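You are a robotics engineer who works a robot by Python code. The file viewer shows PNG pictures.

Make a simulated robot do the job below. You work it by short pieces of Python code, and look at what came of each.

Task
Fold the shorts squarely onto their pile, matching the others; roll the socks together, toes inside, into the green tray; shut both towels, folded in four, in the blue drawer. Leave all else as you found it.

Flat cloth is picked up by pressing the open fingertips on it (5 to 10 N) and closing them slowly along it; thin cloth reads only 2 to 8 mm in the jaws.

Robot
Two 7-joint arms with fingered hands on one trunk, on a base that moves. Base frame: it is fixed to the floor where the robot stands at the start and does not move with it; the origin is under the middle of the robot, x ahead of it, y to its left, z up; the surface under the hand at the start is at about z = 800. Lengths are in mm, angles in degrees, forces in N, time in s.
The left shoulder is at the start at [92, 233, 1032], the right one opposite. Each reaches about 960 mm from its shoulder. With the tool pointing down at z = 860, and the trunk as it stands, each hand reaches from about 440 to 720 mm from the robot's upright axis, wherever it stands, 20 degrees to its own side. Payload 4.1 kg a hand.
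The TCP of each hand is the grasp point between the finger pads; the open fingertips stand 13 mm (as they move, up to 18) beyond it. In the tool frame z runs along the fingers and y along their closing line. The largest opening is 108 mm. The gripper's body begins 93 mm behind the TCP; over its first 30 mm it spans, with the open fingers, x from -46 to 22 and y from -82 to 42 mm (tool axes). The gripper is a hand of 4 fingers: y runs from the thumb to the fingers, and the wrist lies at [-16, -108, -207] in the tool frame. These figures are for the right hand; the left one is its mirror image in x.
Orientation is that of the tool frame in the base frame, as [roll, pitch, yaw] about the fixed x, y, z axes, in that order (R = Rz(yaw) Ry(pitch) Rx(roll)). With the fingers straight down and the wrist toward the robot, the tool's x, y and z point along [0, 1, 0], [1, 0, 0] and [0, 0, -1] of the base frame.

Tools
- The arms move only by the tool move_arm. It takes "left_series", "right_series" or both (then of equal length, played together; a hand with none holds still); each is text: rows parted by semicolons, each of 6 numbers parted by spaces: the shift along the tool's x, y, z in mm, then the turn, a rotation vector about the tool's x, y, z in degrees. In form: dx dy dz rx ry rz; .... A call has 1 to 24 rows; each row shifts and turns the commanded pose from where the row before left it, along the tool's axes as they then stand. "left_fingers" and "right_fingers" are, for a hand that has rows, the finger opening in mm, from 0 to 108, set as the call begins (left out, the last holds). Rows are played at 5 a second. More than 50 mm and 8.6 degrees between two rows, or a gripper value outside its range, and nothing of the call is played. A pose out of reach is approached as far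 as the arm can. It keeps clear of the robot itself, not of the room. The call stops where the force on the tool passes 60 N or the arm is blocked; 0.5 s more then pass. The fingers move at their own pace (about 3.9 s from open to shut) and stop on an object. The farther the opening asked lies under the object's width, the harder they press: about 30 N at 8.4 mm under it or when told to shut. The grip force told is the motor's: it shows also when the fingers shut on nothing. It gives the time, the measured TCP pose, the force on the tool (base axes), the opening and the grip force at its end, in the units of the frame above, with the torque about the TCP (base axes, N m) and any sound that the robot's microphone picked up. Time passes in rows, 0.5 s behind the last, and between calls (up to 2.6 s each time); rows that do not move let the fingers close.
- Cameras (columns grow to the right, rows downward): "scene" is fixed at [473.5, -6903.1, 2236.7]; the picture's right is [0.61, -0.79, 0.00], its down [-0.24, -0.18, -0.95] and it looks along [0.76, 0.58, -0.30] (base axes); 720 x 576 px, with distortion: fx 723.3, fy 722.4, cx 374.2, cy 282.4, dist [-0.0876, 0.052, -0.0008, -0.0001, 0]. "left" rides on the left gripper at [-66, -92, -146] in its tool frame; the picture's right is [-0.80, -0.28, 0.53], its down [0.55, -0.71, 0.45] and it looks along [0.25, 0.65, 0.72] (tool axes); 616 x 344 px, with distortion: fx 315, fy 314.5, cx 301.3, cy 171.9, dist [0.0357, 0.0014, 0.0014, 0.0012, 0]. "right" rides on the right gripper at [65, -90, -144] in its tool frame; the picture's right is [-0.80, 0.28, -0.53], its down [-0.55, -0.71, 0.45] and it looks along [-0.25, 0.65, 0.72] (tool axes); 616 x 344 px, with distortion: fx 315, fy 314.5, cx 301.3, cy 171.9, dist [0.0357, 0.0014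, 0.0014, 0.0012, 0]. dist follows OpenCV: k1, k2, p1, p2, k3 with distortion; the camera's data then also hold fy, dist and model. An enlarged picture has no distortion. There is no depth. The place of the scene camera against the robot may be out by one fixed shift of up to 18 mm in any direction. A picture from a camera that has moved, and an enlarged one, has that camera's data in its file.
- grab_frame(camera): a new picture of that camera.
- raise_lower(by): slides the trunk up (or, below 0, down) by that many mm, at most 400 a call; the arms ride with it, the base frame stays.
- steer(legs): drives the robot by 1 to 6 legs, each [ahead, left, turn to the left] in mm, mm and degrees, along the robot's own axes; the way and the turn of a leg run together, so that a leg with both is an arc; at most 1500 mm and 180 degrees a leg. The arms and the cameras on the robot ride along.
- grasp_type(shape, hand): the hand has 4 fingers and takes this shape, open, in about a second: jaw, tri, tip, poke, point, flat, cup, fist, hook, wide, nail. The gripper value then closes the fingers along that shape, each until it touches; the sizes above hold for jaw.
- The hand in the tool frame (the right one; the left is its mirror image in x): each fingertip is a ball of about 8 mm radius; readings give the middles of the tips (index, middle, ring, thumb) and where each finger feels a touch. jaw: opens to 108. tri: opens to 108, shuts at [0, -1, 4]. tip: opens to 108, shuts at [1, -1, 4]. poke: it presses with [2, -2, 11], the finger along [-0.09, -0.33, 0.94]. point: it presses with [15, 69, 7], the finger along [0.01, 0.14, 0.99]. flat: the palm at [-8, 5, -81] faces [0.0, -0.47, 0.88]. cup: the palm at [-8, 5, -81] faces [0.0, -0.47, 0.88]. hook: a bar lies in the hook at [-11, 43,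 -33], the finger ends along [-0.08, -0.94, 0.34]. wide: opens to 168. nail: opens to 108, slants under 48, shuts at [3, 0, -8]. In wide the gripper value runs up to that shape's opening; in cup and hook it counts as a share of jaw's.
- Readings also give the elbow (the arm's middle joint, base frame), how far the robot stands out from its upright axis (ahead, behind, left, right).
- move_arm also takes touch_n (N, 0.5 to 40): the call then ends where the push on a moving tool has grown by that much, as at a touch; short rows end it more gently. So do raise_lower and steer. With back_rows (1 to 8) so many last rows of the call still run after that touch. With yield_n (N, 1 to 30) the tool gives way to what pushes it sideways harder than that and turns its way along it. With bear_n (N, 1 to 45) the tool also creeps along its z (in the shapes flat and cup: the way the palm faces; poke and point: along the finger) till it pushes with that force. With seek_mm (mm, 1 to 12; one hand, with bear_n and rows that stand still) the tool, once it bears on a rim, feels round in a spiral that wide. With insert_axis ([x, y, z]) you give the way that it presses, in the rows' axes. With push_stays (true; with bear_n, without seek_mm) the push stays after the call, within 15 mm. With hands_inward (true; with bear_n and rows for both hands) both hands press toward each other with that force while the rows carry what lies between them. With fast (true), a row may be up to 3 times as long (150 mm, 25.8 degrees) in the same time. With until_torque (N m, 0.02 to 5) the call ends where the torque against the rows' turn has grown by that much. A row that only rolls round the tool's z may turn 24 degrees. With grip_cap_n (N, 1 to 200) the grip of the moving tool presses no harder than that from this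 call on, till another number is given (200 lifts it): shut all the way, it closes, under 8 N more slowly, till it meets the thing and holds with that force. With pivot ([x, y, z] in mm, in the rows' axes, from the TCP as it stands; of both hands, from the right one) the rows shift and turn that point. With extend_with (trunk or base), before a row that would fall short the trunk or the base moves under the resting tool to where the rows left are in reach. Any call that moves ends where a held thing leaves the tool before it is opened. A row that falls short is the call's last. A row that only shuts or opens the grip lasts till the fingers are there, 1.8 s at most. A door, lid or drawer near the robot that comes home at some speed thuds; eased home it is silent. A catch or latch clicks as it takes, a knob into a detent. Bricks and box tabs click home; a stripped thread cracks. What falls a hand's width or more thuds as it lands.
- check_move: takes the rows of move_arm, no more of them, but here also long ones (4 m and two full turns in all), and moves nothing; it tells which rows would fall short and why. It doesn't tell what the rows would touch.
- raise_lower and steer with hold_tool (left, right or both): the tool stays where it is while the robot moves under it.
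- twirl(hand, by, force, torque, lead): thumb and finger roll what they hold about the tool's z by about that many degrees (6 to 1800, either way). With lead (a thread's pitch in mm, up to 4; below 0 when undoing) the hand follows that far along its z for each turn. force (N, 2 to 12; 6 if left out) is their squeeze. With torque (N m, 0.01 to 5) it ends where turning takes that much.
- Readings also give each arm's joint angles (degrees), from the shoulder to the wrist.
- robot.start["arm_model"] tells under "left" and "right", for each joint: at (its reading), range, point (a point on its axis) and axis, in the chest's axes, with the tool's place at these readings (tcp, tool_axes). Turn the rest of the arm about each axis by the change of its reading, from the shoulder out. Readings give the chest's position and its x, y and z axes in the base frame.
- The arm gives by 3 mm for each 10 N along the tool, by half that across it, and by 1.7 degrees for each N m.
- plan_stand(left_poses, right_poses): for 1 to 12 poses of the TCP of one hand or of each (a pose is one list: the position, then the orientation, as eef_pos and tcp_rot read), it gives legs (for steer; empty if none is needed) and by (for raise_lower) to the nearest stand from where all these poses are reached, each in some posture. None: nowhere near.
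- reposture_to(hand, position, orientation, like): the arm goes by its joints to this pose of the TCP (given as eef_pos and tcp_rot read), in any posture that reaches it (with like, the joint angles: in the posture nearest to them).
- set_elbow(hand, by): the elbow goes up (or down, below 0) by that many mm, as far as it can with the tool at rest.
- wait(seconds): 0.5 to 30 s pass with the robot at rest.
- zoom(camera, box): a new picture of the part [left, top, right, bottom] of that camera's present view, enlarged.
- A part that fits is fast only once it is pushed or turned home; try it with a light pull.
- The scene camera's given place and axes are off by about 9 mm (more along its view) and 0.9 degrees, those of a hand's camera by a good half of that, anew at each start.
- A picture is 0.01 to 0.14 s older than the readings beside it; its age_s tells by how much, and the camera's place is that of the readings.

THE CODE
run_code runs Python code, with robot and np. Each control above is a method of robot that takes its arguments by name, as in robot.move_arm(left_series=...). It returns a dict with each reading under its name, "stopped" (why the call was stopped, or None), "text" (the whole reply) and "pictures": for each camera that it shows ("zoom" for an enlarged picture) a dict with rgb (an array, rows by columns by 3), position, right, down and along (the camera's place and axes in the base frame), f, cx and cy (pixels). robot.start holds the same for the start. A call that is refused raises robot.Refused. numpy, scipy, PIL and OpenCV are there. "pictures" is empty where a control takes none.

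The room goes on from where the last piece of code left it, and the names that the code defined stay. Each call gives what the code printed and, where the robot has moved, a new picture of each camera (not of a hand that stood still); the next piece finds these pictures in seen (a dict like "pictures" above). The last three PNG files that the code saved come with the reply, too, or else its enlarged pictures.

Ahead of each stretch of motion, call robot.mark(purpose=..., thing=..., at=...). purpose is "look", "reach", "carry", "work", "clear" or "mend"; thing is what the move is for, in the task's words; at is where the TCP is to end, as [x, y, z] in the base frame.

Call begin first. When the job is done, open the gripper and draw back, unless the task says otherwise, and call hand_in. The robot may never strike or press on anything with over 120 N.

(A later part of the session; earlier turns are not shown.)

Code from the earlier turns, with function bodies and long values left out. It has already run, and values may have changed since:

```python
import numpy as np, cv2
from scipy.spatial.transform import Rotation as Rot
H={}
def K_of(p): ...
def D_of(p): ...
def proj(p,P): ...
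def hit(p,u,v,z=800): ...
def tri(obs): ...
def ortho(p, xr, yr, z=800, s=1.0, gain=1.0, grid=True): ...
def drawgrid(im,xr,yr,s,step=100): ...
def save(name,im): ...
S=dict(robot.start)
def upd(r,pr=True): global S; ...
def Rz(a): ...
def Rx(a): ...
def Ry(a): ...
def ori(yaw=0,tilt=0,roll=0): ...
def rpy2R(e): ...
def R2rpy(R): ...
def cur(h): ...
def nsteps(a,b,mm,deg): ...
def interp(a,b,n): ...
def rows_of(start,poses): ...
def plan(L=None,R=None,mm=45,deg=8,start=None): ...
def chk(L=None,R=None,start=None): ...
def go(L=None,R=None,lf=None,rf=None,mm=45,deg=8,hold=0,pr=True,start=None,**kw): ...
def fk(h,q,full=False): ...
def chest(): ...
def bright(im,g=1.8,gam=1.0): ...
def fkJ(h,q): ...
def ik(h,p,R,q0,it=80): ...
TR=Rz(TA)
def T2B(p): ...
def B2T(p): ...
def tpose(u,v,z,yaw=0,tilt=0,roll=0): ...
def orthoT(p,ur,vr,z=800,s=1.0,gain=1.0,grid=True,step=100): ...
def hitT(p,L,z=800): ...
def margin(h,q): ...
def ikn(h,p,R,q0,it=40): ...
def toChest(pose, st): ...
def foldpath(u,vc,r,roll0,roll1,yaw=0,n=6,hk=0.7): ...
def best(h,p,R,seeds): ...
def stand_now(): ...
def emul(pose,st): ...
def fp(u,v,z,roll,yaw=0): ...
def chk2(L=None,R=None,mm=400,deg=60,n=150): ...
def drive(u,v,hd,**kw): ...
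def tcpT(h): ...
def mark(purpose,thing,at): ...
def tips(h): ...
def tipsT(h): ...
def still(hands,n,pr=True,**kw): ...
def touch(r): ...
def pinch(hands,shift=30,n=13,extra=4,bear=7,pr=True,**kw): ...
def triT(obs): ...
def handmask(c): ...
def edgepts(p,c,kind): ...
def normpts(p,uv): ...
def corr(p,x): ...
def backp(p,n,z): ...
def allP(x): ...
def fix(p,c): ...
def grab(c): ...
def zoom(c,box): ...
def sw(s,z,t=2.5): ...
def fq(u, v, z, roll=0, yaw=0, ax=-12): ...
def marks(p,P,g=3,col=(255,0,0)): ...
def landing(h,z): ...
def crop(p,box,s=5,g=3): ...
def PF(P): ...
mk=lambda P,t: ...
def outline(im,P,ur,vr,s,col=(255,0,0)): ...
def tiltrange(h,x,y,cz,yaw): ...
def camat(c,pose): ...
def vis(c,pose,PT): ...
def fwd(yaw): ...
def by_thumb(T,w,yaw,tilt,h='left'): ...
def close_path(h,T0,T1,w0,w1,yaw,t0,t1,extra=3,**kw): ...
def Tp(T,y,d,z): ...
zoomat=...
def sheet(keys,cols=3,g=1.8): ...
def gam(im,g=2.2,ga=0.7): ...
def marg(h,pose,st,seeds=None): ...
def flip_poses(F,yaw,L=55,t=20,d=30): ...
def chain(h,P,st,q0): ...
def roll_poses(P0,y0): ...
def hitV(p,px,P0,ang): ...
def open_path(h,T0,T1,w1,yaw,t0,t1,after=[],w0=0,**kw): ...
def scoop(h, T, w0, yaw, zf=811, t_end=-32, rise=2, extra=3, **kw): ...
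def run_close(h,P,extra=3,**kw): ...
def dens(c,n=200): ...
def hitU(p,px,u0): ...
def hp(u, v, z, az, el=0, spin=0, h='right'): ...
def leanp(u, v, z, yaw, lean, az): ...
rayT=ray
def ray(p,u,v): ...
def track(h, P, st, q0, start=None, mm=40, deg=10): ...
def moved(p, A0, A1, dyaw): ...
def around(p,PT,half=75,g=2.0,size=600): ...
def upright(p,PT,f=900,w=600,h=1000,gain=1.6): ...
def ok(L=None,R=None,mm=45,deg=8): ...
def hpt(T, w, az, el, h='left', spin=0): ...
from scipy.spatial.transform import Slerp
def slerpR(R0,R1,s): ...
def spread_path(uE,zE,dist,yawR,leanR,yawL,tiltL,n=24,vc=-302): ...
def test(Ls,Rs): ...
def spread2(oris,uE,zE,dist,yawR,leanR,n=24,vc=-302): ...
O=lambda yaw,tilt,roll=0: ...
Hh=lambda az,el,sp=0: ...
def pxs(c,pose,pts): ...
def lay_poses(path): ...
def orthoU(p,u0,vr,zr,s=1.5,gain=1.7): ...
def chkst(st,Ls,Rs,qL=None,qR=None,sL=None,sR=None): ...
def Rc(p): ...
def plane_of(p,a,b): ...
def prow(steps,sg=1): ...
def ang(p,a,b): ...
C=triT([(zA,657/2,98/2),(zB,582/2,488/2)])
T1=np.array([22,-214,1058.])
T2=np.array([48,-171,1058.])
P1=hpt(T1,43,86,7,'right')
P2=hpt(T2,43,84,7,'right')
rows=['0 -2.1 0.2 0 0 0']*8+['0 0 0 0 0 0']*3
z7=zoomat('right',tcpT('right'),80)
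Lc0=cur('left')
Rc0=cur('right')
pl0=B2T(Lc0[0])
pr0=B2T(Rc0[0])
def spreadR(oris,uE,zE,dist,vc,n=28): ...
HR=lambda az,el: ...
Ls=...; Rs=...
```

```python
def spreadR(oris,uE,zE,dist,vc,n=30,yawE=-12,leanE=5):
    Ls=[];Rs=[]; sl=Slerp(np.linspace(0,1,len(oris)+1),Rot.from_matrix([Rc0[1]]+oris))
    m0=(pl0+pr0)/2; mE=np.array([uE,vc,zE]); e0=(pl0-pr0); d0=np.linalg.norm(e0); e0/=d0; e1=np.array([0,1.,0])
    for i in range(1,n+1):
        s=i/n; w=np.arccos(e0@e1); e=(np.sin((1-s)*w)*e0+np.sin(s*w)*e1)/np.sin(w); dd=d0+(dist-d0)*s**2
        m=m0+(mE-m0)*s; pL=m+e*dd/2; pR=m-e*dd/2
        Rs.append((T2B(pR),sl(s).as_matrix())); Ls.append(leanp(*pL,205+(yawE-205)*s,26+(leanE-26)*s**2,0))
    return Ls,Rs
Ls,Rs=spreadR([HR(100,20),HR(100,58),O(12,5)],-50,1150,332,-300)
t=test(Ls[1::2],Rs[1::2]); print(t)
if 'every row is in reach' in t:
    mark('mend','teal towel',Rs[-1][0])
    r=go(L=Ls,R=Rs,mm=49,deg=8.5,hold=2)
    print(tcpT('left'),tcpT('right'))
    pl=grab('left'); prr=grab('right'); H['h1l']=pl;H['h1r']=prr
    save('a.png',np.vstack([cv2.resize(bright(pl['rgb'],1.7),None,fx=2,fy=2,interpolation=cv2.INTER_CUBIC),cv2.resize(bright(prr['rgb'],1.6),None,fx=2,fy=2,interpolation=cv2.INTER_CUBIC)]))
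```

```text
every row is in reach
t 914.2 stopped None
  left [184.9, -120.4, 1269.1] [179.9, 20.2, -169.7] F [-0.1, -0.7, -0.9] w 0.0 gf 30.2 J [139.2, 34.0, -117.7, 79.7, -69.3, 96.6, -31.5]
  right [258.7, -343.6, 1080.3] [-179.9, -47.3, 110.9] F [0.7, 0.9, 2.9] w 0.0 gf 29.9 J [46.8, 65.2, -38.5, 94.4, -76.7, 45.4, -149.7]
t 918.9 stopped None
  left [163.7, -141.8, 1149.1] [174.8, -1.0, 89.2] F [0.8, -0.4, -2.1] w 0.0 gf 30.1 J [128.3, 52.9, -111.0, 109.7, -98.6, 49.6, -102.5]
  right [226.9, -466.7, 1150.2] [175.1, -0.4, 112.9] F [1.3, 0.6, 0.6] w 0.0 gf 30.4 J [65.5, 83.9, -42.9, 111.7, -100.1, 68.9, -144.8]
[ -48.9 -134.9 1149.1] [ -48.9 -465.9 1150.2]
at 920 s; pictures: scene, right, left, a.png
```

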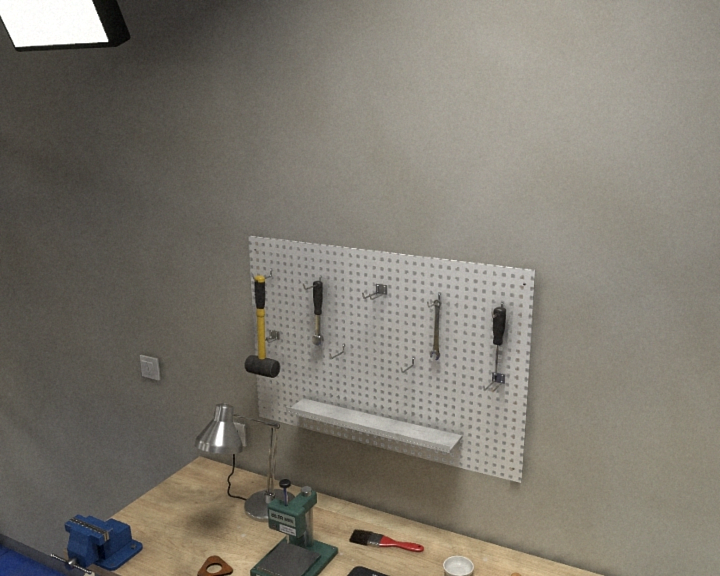

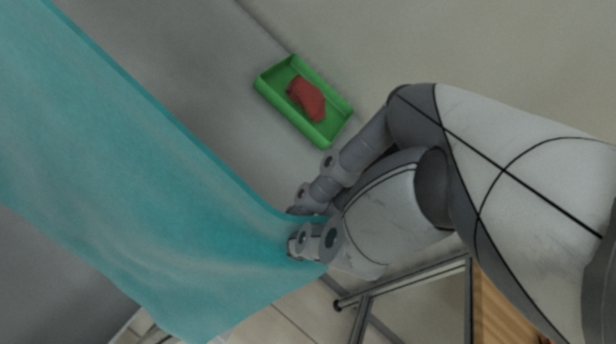

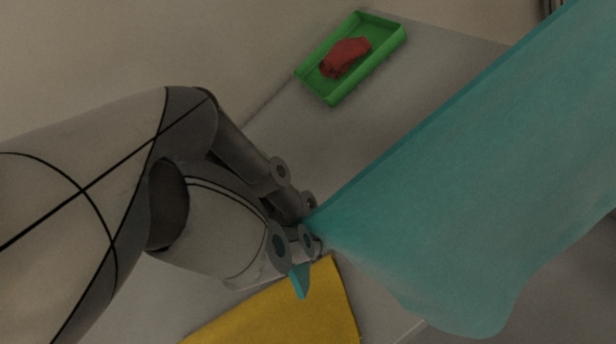

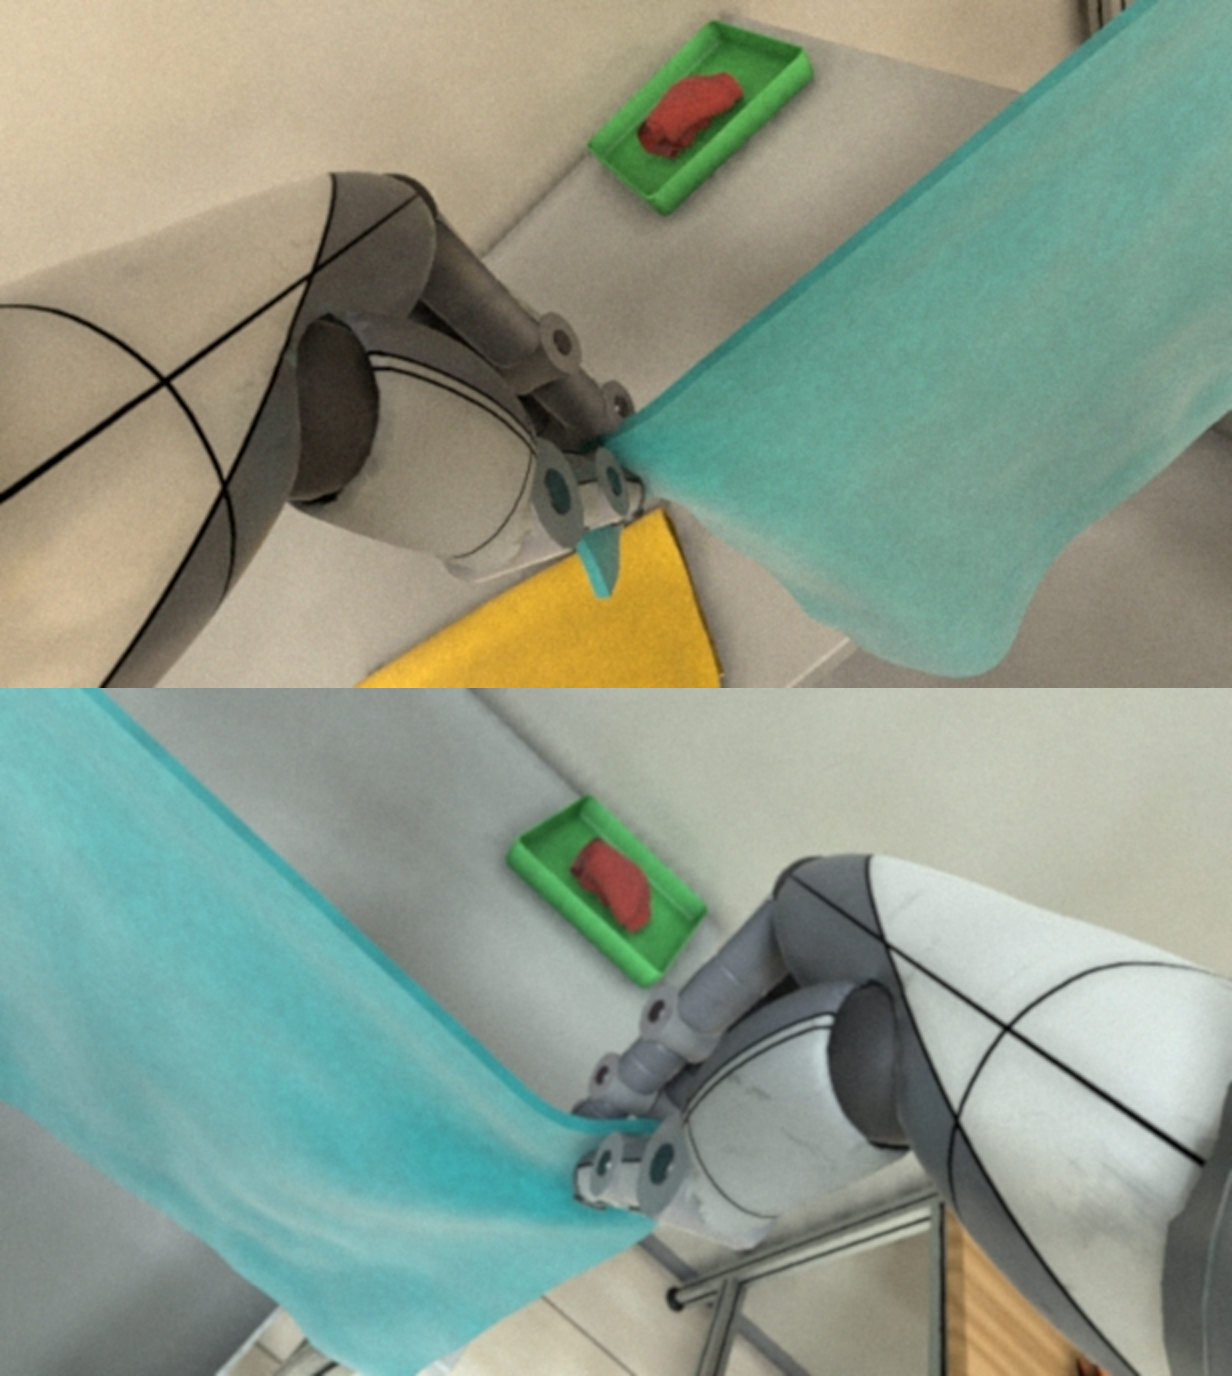

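```python
vL,vR=-135,-466
def lay2(path): return [tpose(u,vL,z,y,t) for (u,z,y,t) in path],[tpose(u,vR,z,-y,t) for (u,z,y,t) in path]
path=[(-62,1110,0,6),(-62,1045,8,6),(40,1040,8,8),(130,1005,6,10),(200,958,5,12),(255,912,4,16),(248,902,4,16),(195,897,4,16),(135,880,4,14),(90,862,4,16),(70,829,6,38)]
Ls,Rs=lay2(path)
qL=S['left_joint angles']; qR=S['right_joint angles']
for ub,vb,zc in ((-632,-183,1220),(-590,-183,1220),(-590,-183,1120),(-590,-260,1120)):
    print(ub,vb,zc,chkst((ub,vb,0,zc),Ls,Rs,sL=Ls[0],sR=Rs[0]))
z1=zoom('left',[380,240,560,344]); save('a.png',cv2.resize(bright(z1['rgb'],2.0),None,fx=2,fy=2,interpolation=cv2.INTER_CUBIC))
```

```text
-632 -183 1220 (([32, 31, 37, 41, 43, 34, 37, 33, 28, 20, 7], [96, 9, -133, 87, -157, 79, -31]), ([25, 22, 28, 37, 37, 33, 36, 29, 23, 12, -118], [9, 23, 1, 95, -161, 29, -171]))
-590 -183 1220 (([24, 24, 30, 40, 42, 37, 35, 28, 25, 18, 8], [97, 8, -133, 94, -156, 85, -27]), ([18, 15, 20, 35, 33, 31, 29, 22, 18, 8, -92], [4, 23, 2, 102, -162, 32, -171]))
-590 -183 1120 (([30, 27, 32, 44, 45, 45, 43, 37, 34, 27, 9], [105, 19, -124, 106, -155, 87, -36]), ([25, 19, 24, 40, 40, 39, 38, 33, 30, 21, -131], [5, 10, 13, 115, -162, 50, -171]))
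-590 -260 1120 (([25, 21, 27, 43, 46, 43, 41, 34, 31, 23, 5], [108, 23, -134, 112, -159, 84, -27]), ([23, 18, 23, 39, 41, 37, 35, 30, 28, 20, -6], [110, 25, -146, 115, -163, 82, -17]))
at 920 s; pictures: a.png
```

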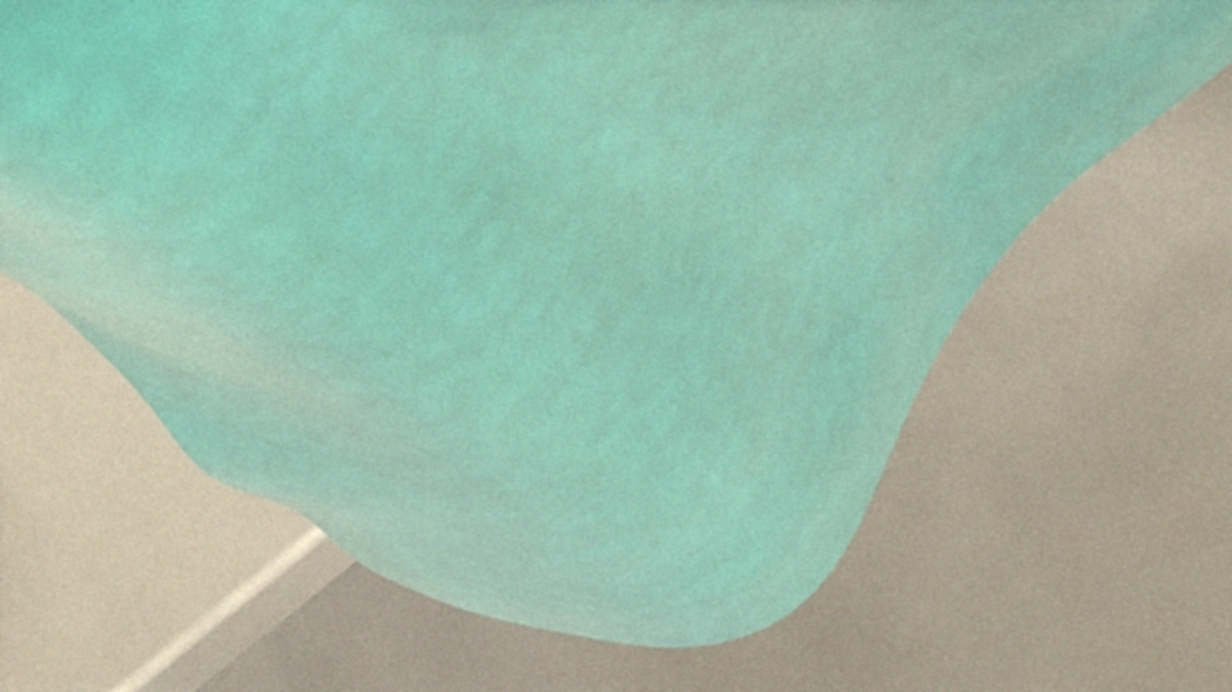

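```python
for yl,te in ((6,38),(6,30),(15,34),(-5,34)):
    Ls,Rs=lay2(path[:-1]+[(70,829,yl,te)])
    print(yl,te,test(Ls,Rs))
```

```text
6 38 right hand would fall short: row 11, 12 (row 11: joint 5 at its end (1 is at the shoulder); short by 9.0 mm and 5.0 degrees; another posture of the arm reaches the last p
6 30 right hand would fall short: row 11 (row 11: joint 5 at its end (1 is at the shoulder); short by 23.0 mm and 9.0 degrees; another posture of the arm reaches the last pose
15 34 right hand would fall short: row 11, 12 (row 11: joint 5 at its end (1 is at the shoulder); short by 8.0 mm and 5.0 degrees; another posture of the arm reaches the last p
-5 34 every row is in reach
at 920 s; pictures: scene
```

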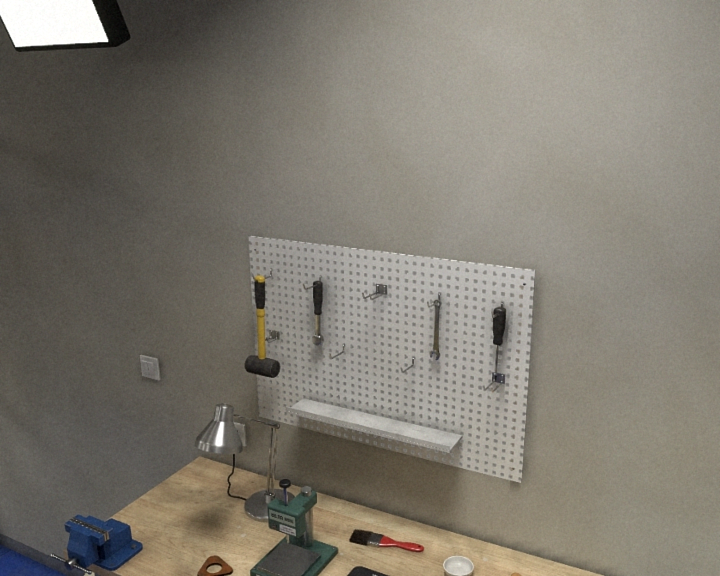

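```python
Ls,Rs=lay2([(-66,1110,3,3),(-68,1042,12,0)])
mark('mend','teal towel',Ls[-1][0])
r=go(L=Ls,R=Rs,mm=20,deg=6,hold=1)
pl=grab('left'); prr=grab('right'); H['h2l']=pl;H['h2r']=prr
save('a.png',np.vstack([cv2.resize(bright(pl['rgb'],1.7),None,fx=2,fy=2,interpolation=cv2.INTER_CUBIC),cv2.resize(bright(prr['rgb'],1.6),None,fx=2,fy=2,interpolation=cv2.INTER_CUBIC)]))
print(tcpT('left'),tcpT('right'))
```

```text
t 922.3 stopped None
  left [144.6, -146.1, 1042.4] [179.8, 0.1, 113.0] F [-0.5, -2.3, -2.6] w 0.0 gf 29.6 J [122.9, 39.8, -114.5, 110.0, -103.2, 60.4, -69.1]
  right [207.7, -471.9, 1042.0] [179.9, 0.3, 89.1] F [0.6, 0.3, 2.2] w 0.0 gf 30.2 J [63.9, 77.9, -51.5, 119.6, -118.3, 81.4, -110.9]
[ -68.5 -135.5 1042.4] [ -68.7 -467.4 1042. ]
at 923 s; pictures: scene, right, left, a.png
```

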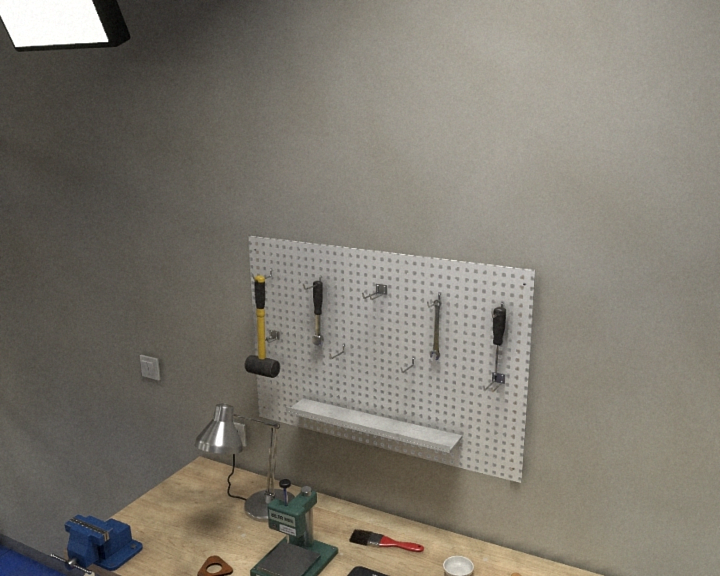

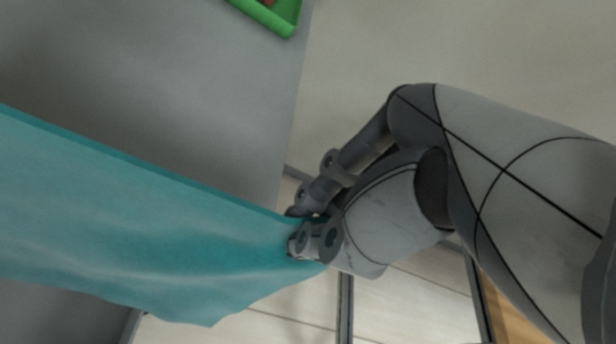

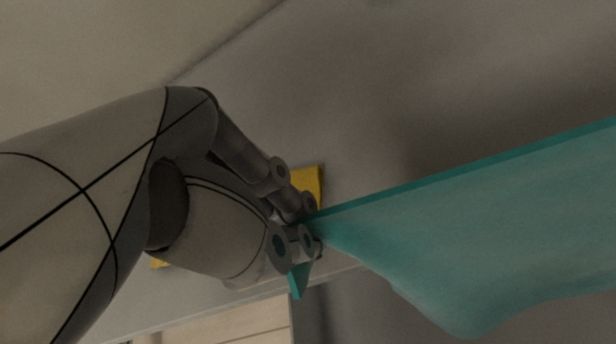

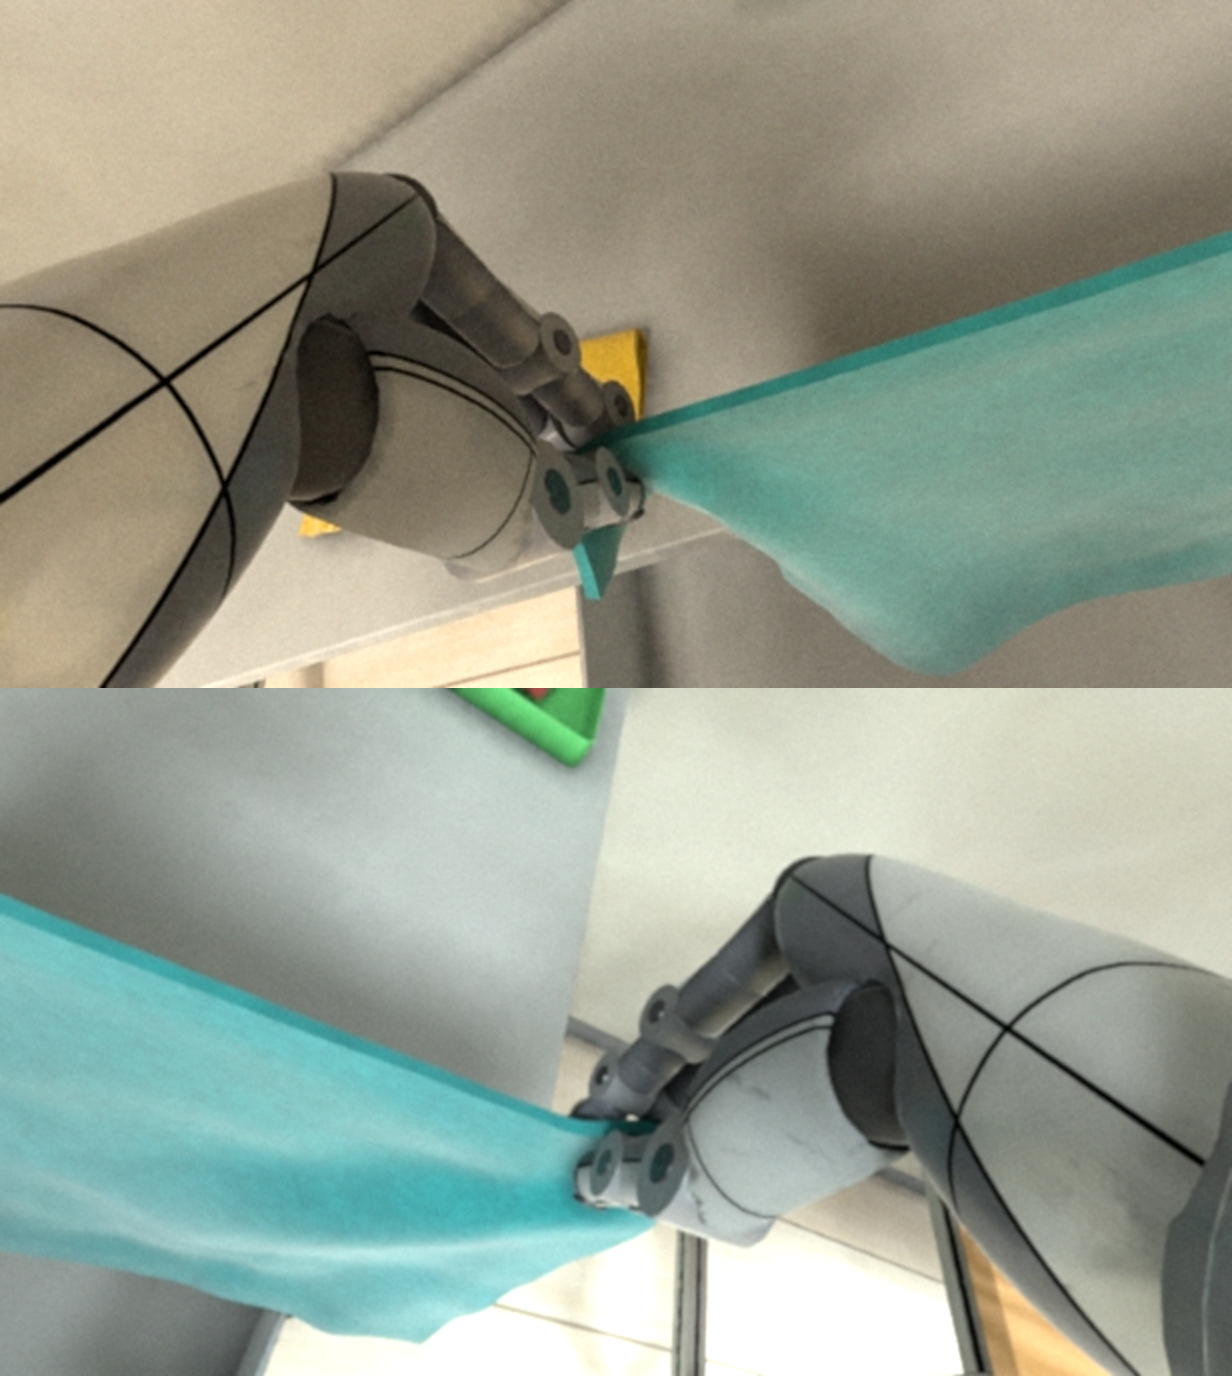

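```python
for nm,p,px in (('bulge',pl,(470,338)),('notch',pl,(390,285)),('BR',prr,(211,327)),('mid',pl,(560,299))):
    o,d=rayT(p,px); print(nm,[(z,(o+d*(z-o[2])/d[2]).round(0).tolist()) for z in (900,800,770)])
print(B2T(pl['position']))
for yaw,tilt in ((35,0),(50,0),(50,-10),(70,-10)):
    print(yaw,tilt,pxs('left',tpose(-68,-135,1042,yaw,tilt),[(-68,-105,770),(-20,-140,770),(-90,-170,770)]),ok(L=[tpose(-68,-135,1042,yaw,tilt)]))
z1=zoom('left',[310,230,510,342]); save('a.png',cv2.resize(bright(z1['rgb'],2.0),None,fx=2,fy=2,interpolation=cv2.INTER_CUBIC))
```

```text
bulge [(900, [-119.0, -186.0, 900.0]), (800, [-110.0, -175.0, 800.0]), (770, [-108.0, -171.0, 770.0])]
notch [(900, [-70.0, -140.0, 900.0]), (800, [-44.0, -112.0, 800.0]), (770, [-37.0, -103.0, 770.0])]
BR [(900, [-114.0, -467.0, 900.0]), (800, [-99.0, -497.0, 800.0]), (770, [-95.0, -506.0, 770.0])]
mid [(900, [-106.0, -249.0, 900.0]), (800, [-92.0, -259.0, 800.0]), (770, [-88.0, -262.0, 770.0])]
[-145.40298115 -219.96534525 1188.5515928 ]
35 0 [(398, 300), (430, 264), (456, 333)] True
50 0 [(399, 293), (440, 268), (449, 340)] True
50 -10 [(380, 258), (418, 233), (425, 297)] True
70 -10 [(383, 251), (429, 241), (414, 302)] True
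at 924 s; pictures: scene, a.png
```

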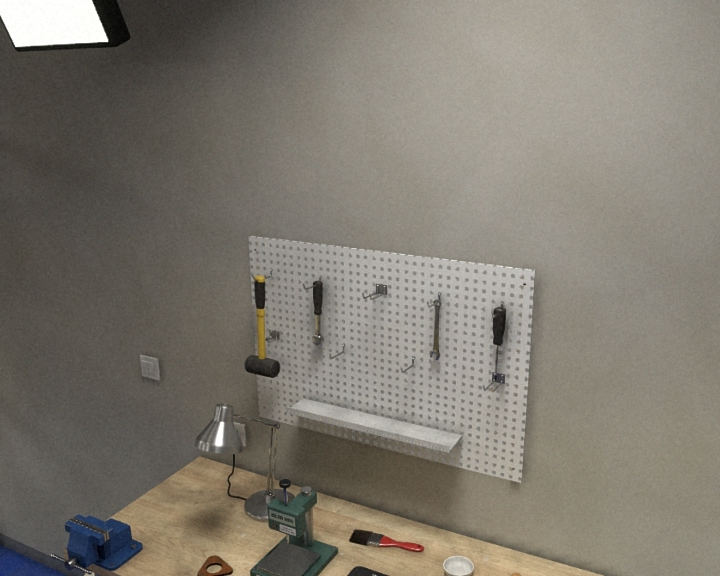

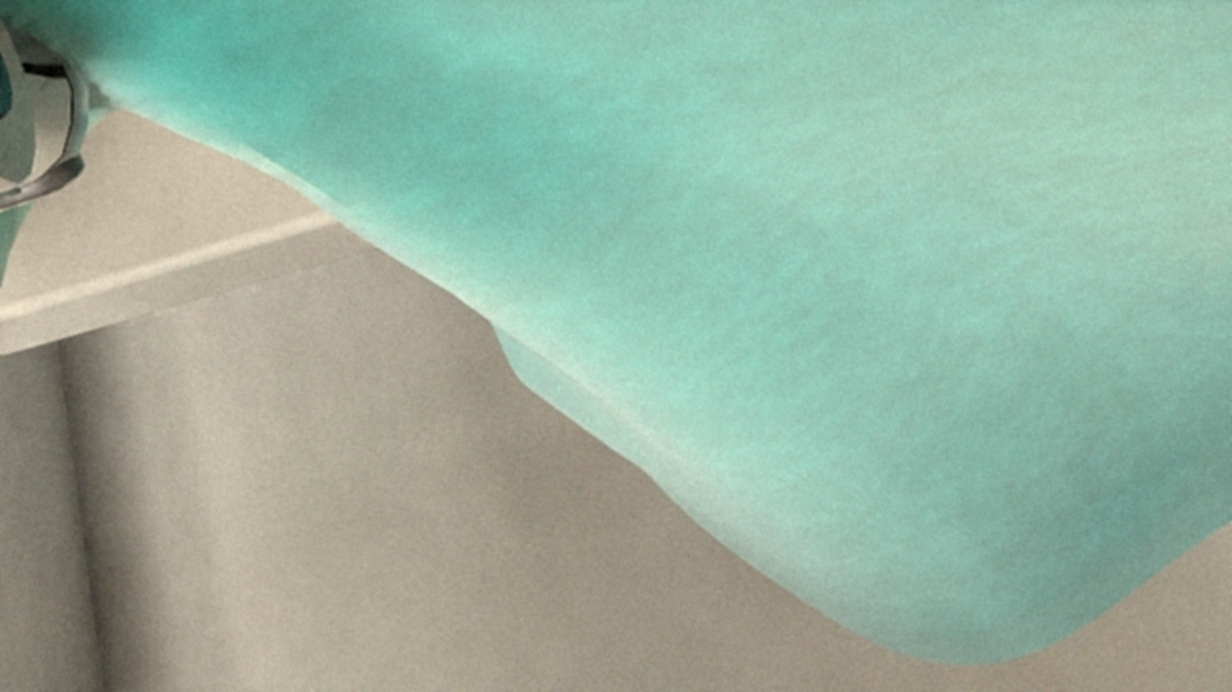

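```python
Ls,Rs=lay2([(40,1040,14,2),(125,1008,10,2),(165,982,8,0)])
mark('mend','teal towel',Ls[-1][0])
if ok(L=Ls,R=Rs):
    r=go(L=Ls,R=Rs,mm=16,deg=6)
    pl=grab('left'); prr=grab('right'); H['h3l']=pl;H['h3r']=prr
    save('a.png',np.vstack([cv2.resize(bright(pl['rgb'],1.7),None,fx=2,fy=2,interpolation=cv2.INTER_CUBIC),cv2.resize(bright(prr['rgb'],1.6),None,fx=2,fy=2,interpolation=cv2.INTER_CUBIC)]))
    print(tcpT('left'),tcpT('right'))
```

```text
t 927.4 stopped None
  left [373.3, -101.2, 981.4] [-179.7, 0.0, 109.1] F [1.9, -0.1, -0.6] w 0.0 gf 29.9 J [102.3, 29.1, -111.3, 58.1, -92.1, 48.5, -113.9]
  right [436.7, -426.3, 982.5] [-180.0, 0.2, 93.2] F [0.8, 0.9, 0.5] w 0.0 gf 29.5 J [69.0, 53.0, -56.3, 67.9, -121.0, 64.4, -141.3]
[ 164.5 -135.1  981.4] [ 164.8 -466.3  982.5]
at 928 s; pictures: scene, right, left, a.png
```

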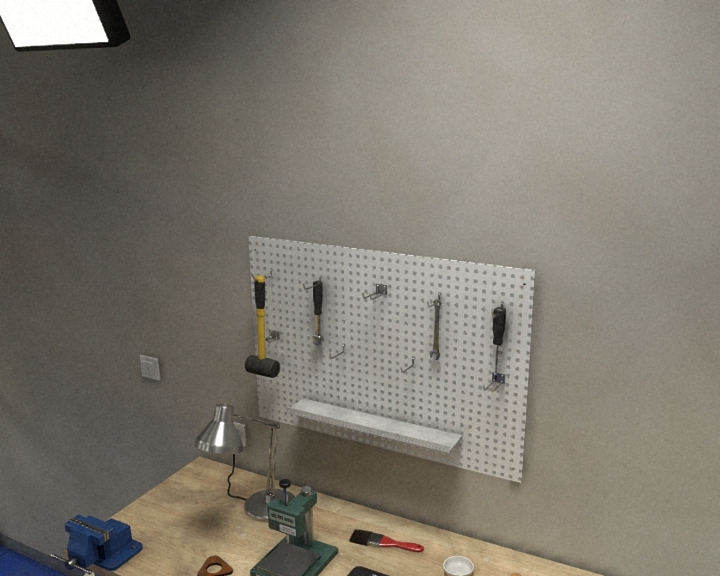

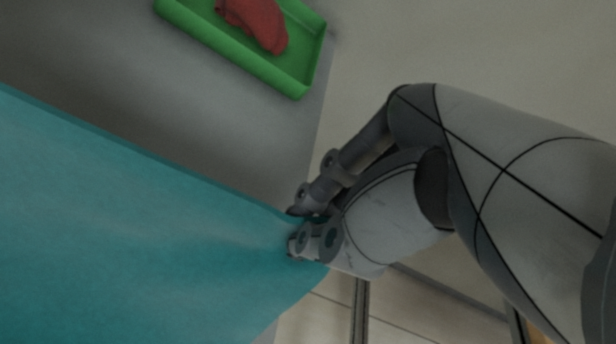

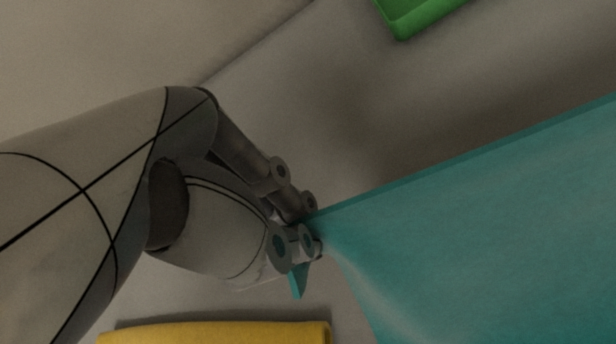

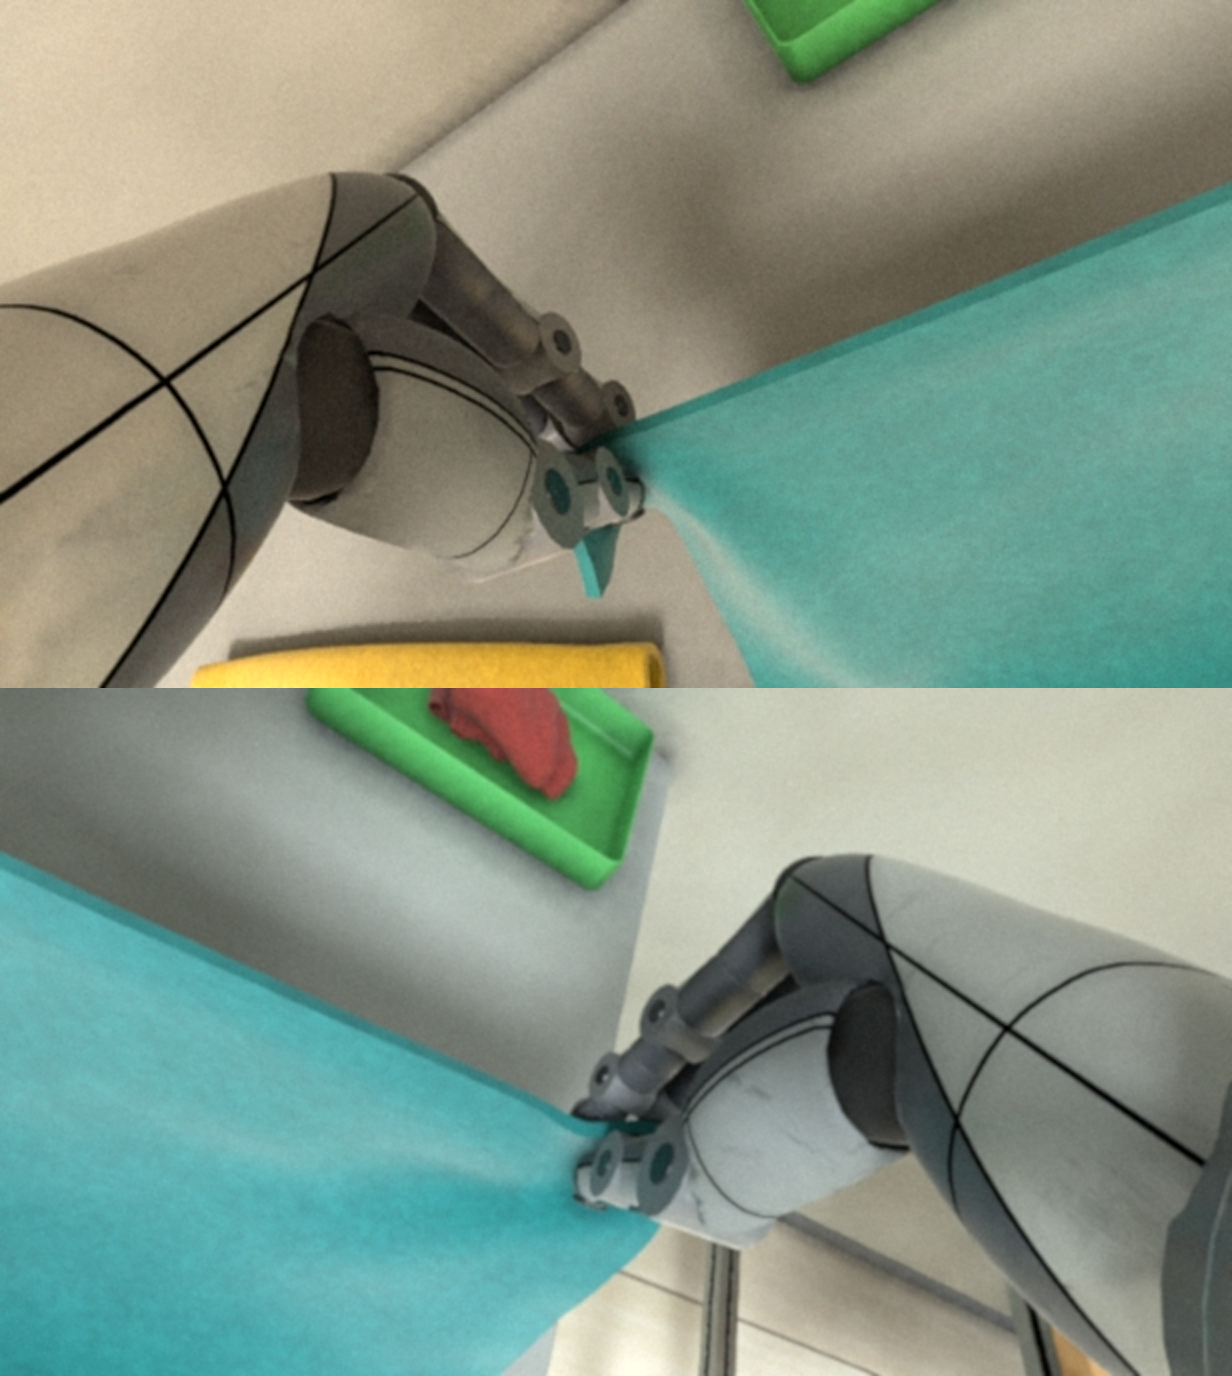

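```python
pp=[(215,952,6,8),(275,912,4,18),(268,902,4,18),(210,897,2,16),(150,882,0,14),(100,866,-3,12)]
Ls,Rs=lay2(pp)
t=test(Ls,Rs); print(t)
if 'every row is in reach' in t:
    mark('work','teal towel',Ls[-1][0])
    r=go(L=Ls,R=Rs,mm=15,deg=6)
    pl=grab('left'); prr=grab('right'); H['h4l']=pl;H['h4r']=prr
    save('a.png',np.vstack([cv2.resize(bright(pl['rgb'],1.8),None,fx=2,fy=2,interpolation=cv2.INTER_CUBIC),cv2.resize(bright(prr['rgb'],1.7),None,fx=2,fy=2,interpolation=cv2.INTER_CUBIC)]))
    save('b.png',np.vstack([orthoT(pl,(-20,280),(-570,-60),z=806,s=2,gain=1.9,step=50),orthoT(prr,(-20,280),(-570,-60),z=806,s=2,gain=1.8,step=50)]))
    print(tcpT('left'),tcpT('right'))
```

```text
every row is in reach
t 933.1 stopped None
  left [309.5, -112.9, 865.7] [167.9, -0.3, 98.0] F [2.1, -1.3, -2.5] w 0.0 gf 29.7 J [101.4, 26.1, -122.6, 82.2, -136.5, 41.6, -66.8]
  right [373.8, -437.5, 865.6] [167.7, -0.2, 103.8] F [-0.2, 0.9, 1.1] w 0.0 gf 30.1 J [51.9, 59.4, -57.1, 87.8, -139.8, 45.0, -129.4]
[  99.7 -134.4  865.7] [ 100.9 -465.3  865.6]
at 933 s; pictures: scene, right, left, a.png, b.png
```

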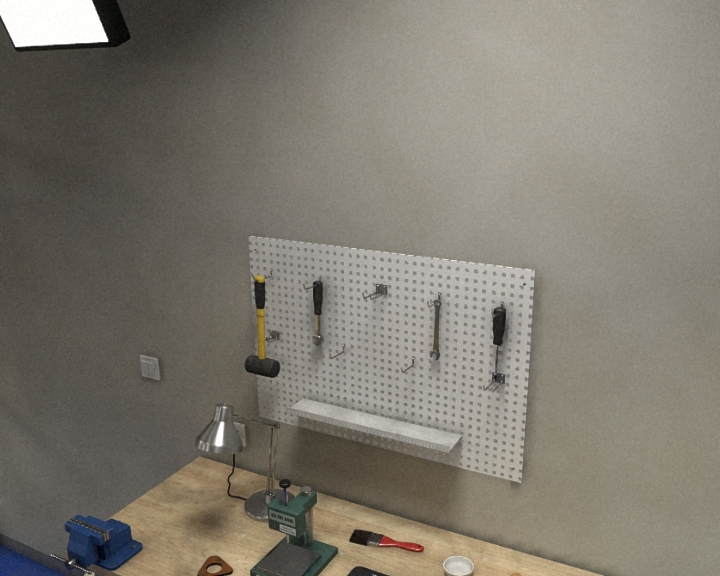

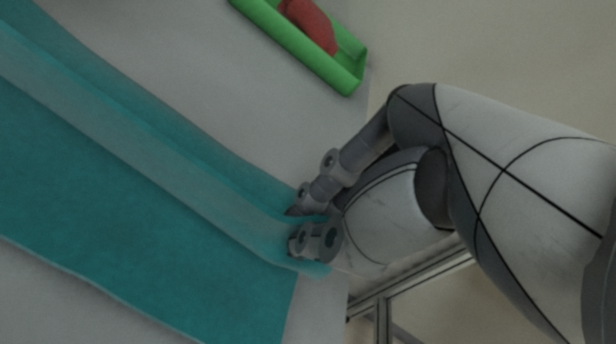

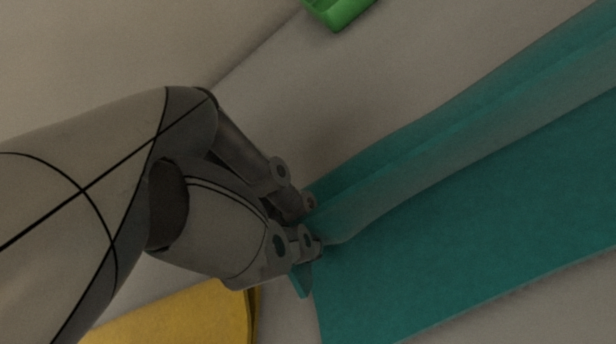

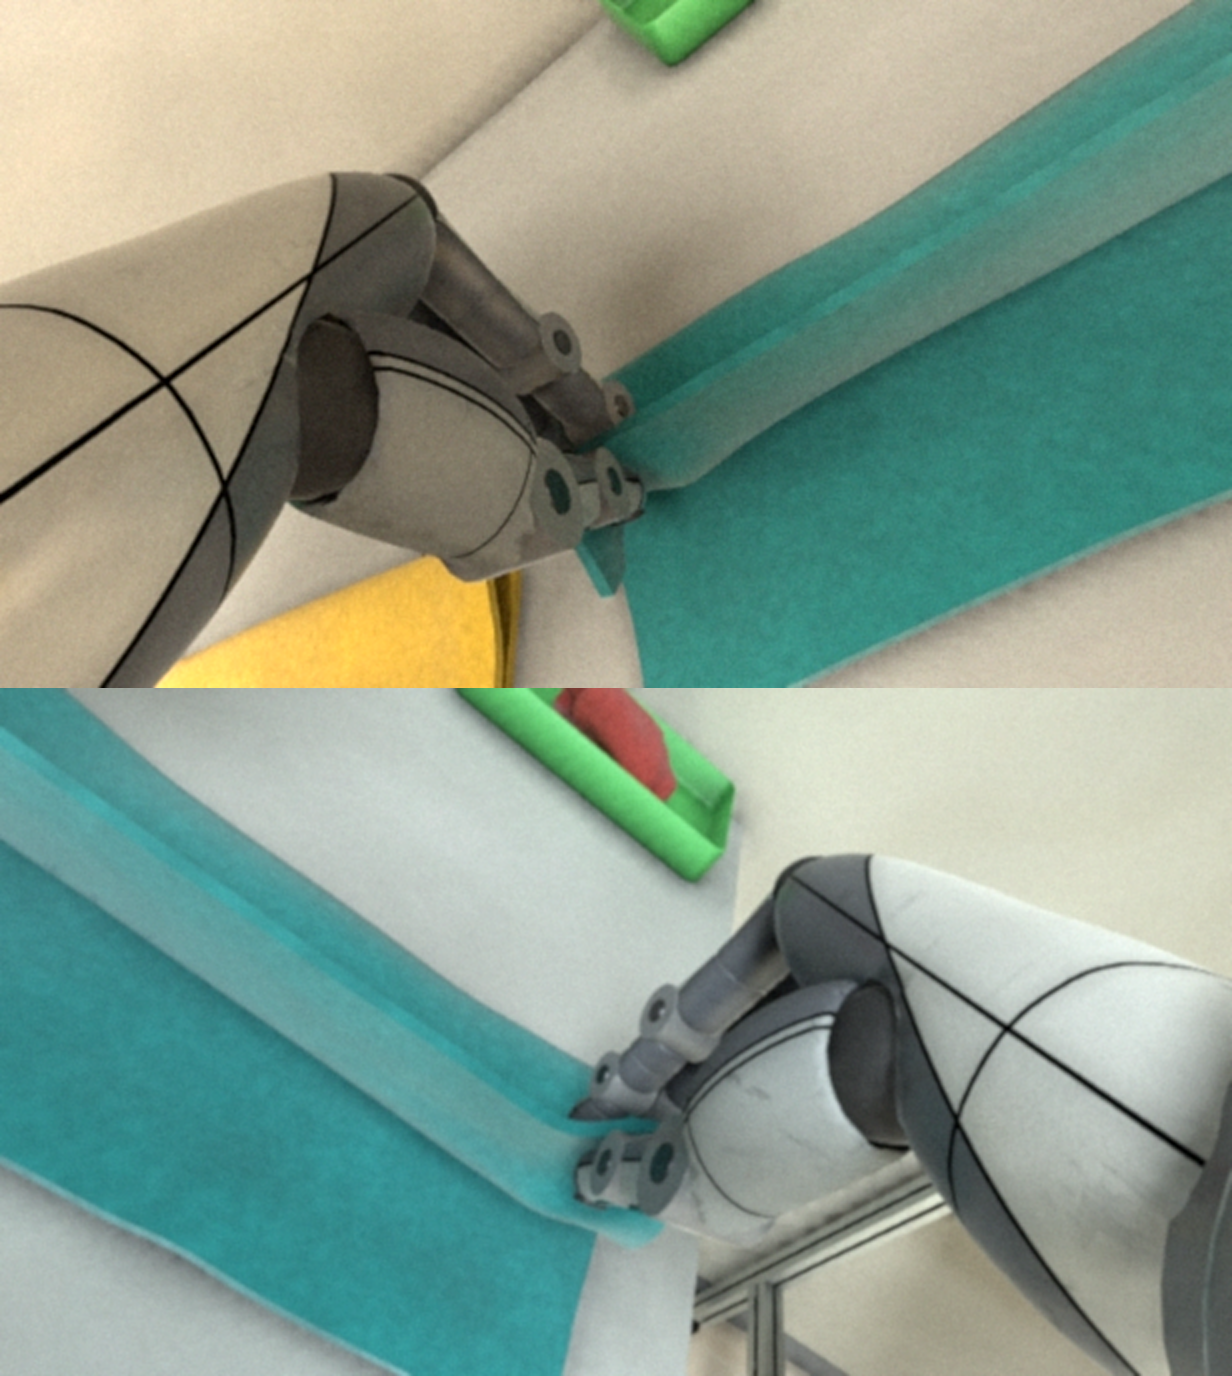

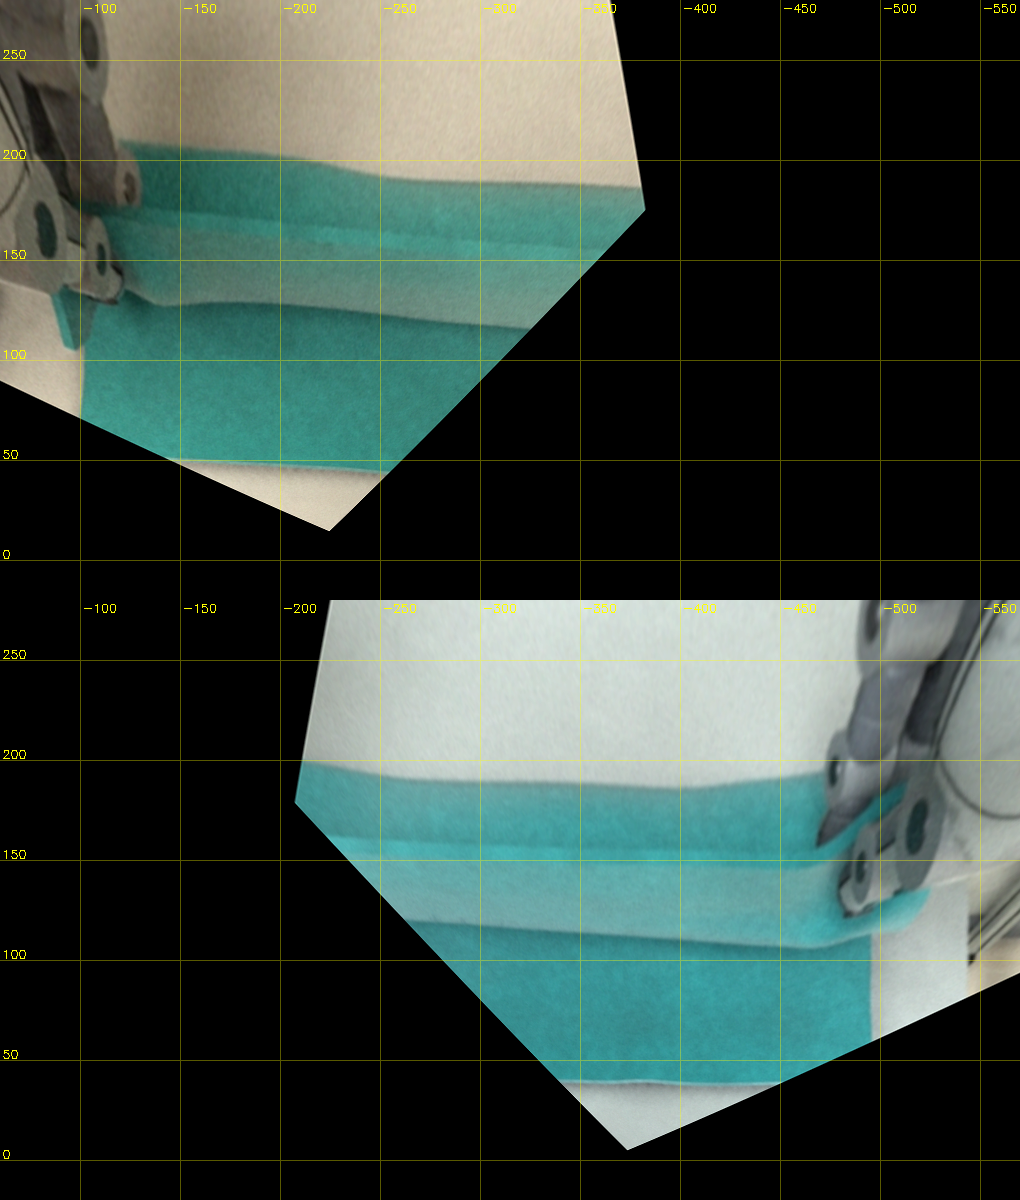

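```python
for h,p,px in (('left',pl,(340,200)),('left',pl,(400,160)),('right',prr,(265,208)),('right',prr,(200,167))):
    o,d=rayT(p,px); tc=tcpT(h); Rm=TR.T@cur(h)[1]; n=Rm[:,1]
    t=((tc-o)@n)/(d@n); P=o+d*t; print(h,P.round(0),'tool',(Rm.T@(P-tc)).round(0))
pp=[(88,848,0,26),(78,829,3,36)]
Ls=[tpose(88,-134,848,0,25),tpose(79,-134,829,3,37)]; Rs=[tpose(76,-465,848,4,24),tpose(59,-465,829,5,34)]
print(test(Ls,Rs))
```

```text
left [  96. -167.  873.] tool [-33.  -0.  -8.]
left [  94. -204.  874.] tool [-69.   0.  -9.]
right [ 102. -439.  854.] tool [27.  0. 12.]
right [ 100. -393.  855.] tool [72. -0. 11.]
every row is in reach
at 933 s; pictures: scene
```

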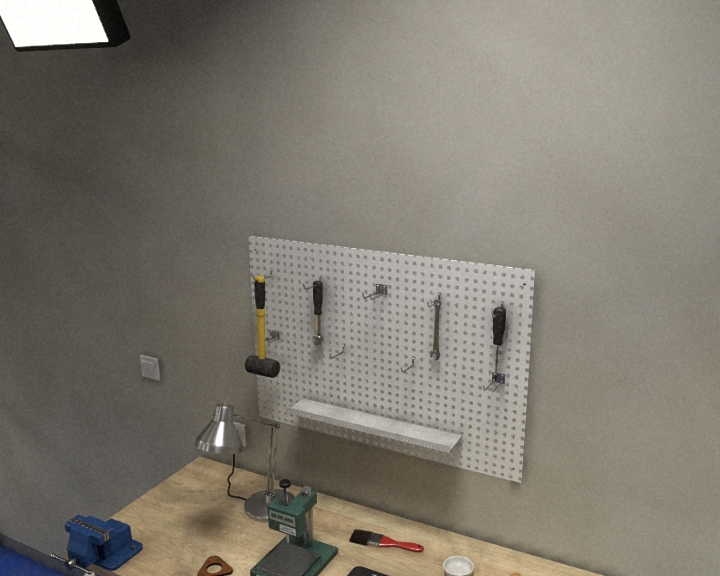

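```python
Ls=[tpose(87,-134,848,0,25),tpose(77,-134,829,3,37)]; Rs=[tpose(76,-465,848,4,24),tpose(58,-465,829,5,34)]
mark('work','teal towel',Ls[-1][0])
r=go(L=Ls,R=Rs,mm=10,deg=5)
pl=grab('left'); prr=grab('right'); H['h5l']=pl;H['h5r']=prr
save('a.png',np.vstack([cv2.resize(bright(pl['rgb'],1.9),None,fx=2,fy=2,interpolation=cv2.INTER_CUBIC),cv2.resize(bright(prr['rgb'],1.8),None,fx=2,fy=2,interpolation=cv2.INTER_CUBIC)]))
print(tcpT('left'),tcpT('right'),tipsT('left')[3],tipsT('right')[3])
```

```text
t 935.4 stopped None
  left [287.0, -116.6, 829.0] [143.2, 0.3, 104.1] F [1.1, -1.3, 0.2] w 0.0 gf 29.9 J [94.1, 14.9, -128.1, 89.9, -163.7, 77.8, -35.1]
  right [331.5, -445.6, 829.5] [146.3, 0.2, 106.1] F [0.4, 2.5, 2.1] w 0.0 gf 30.2 J [12.2, 36.5, -10.8, 99.0, -163.5, 33.7, -157.0]
[  76.9 -133.7  829. ] [  57.8 -465.2  829.5] [  75.  -135.5  823.4] [  51.1 -464.8  821.5]
at 936 s; pictures: scene, right, left, a.png
```

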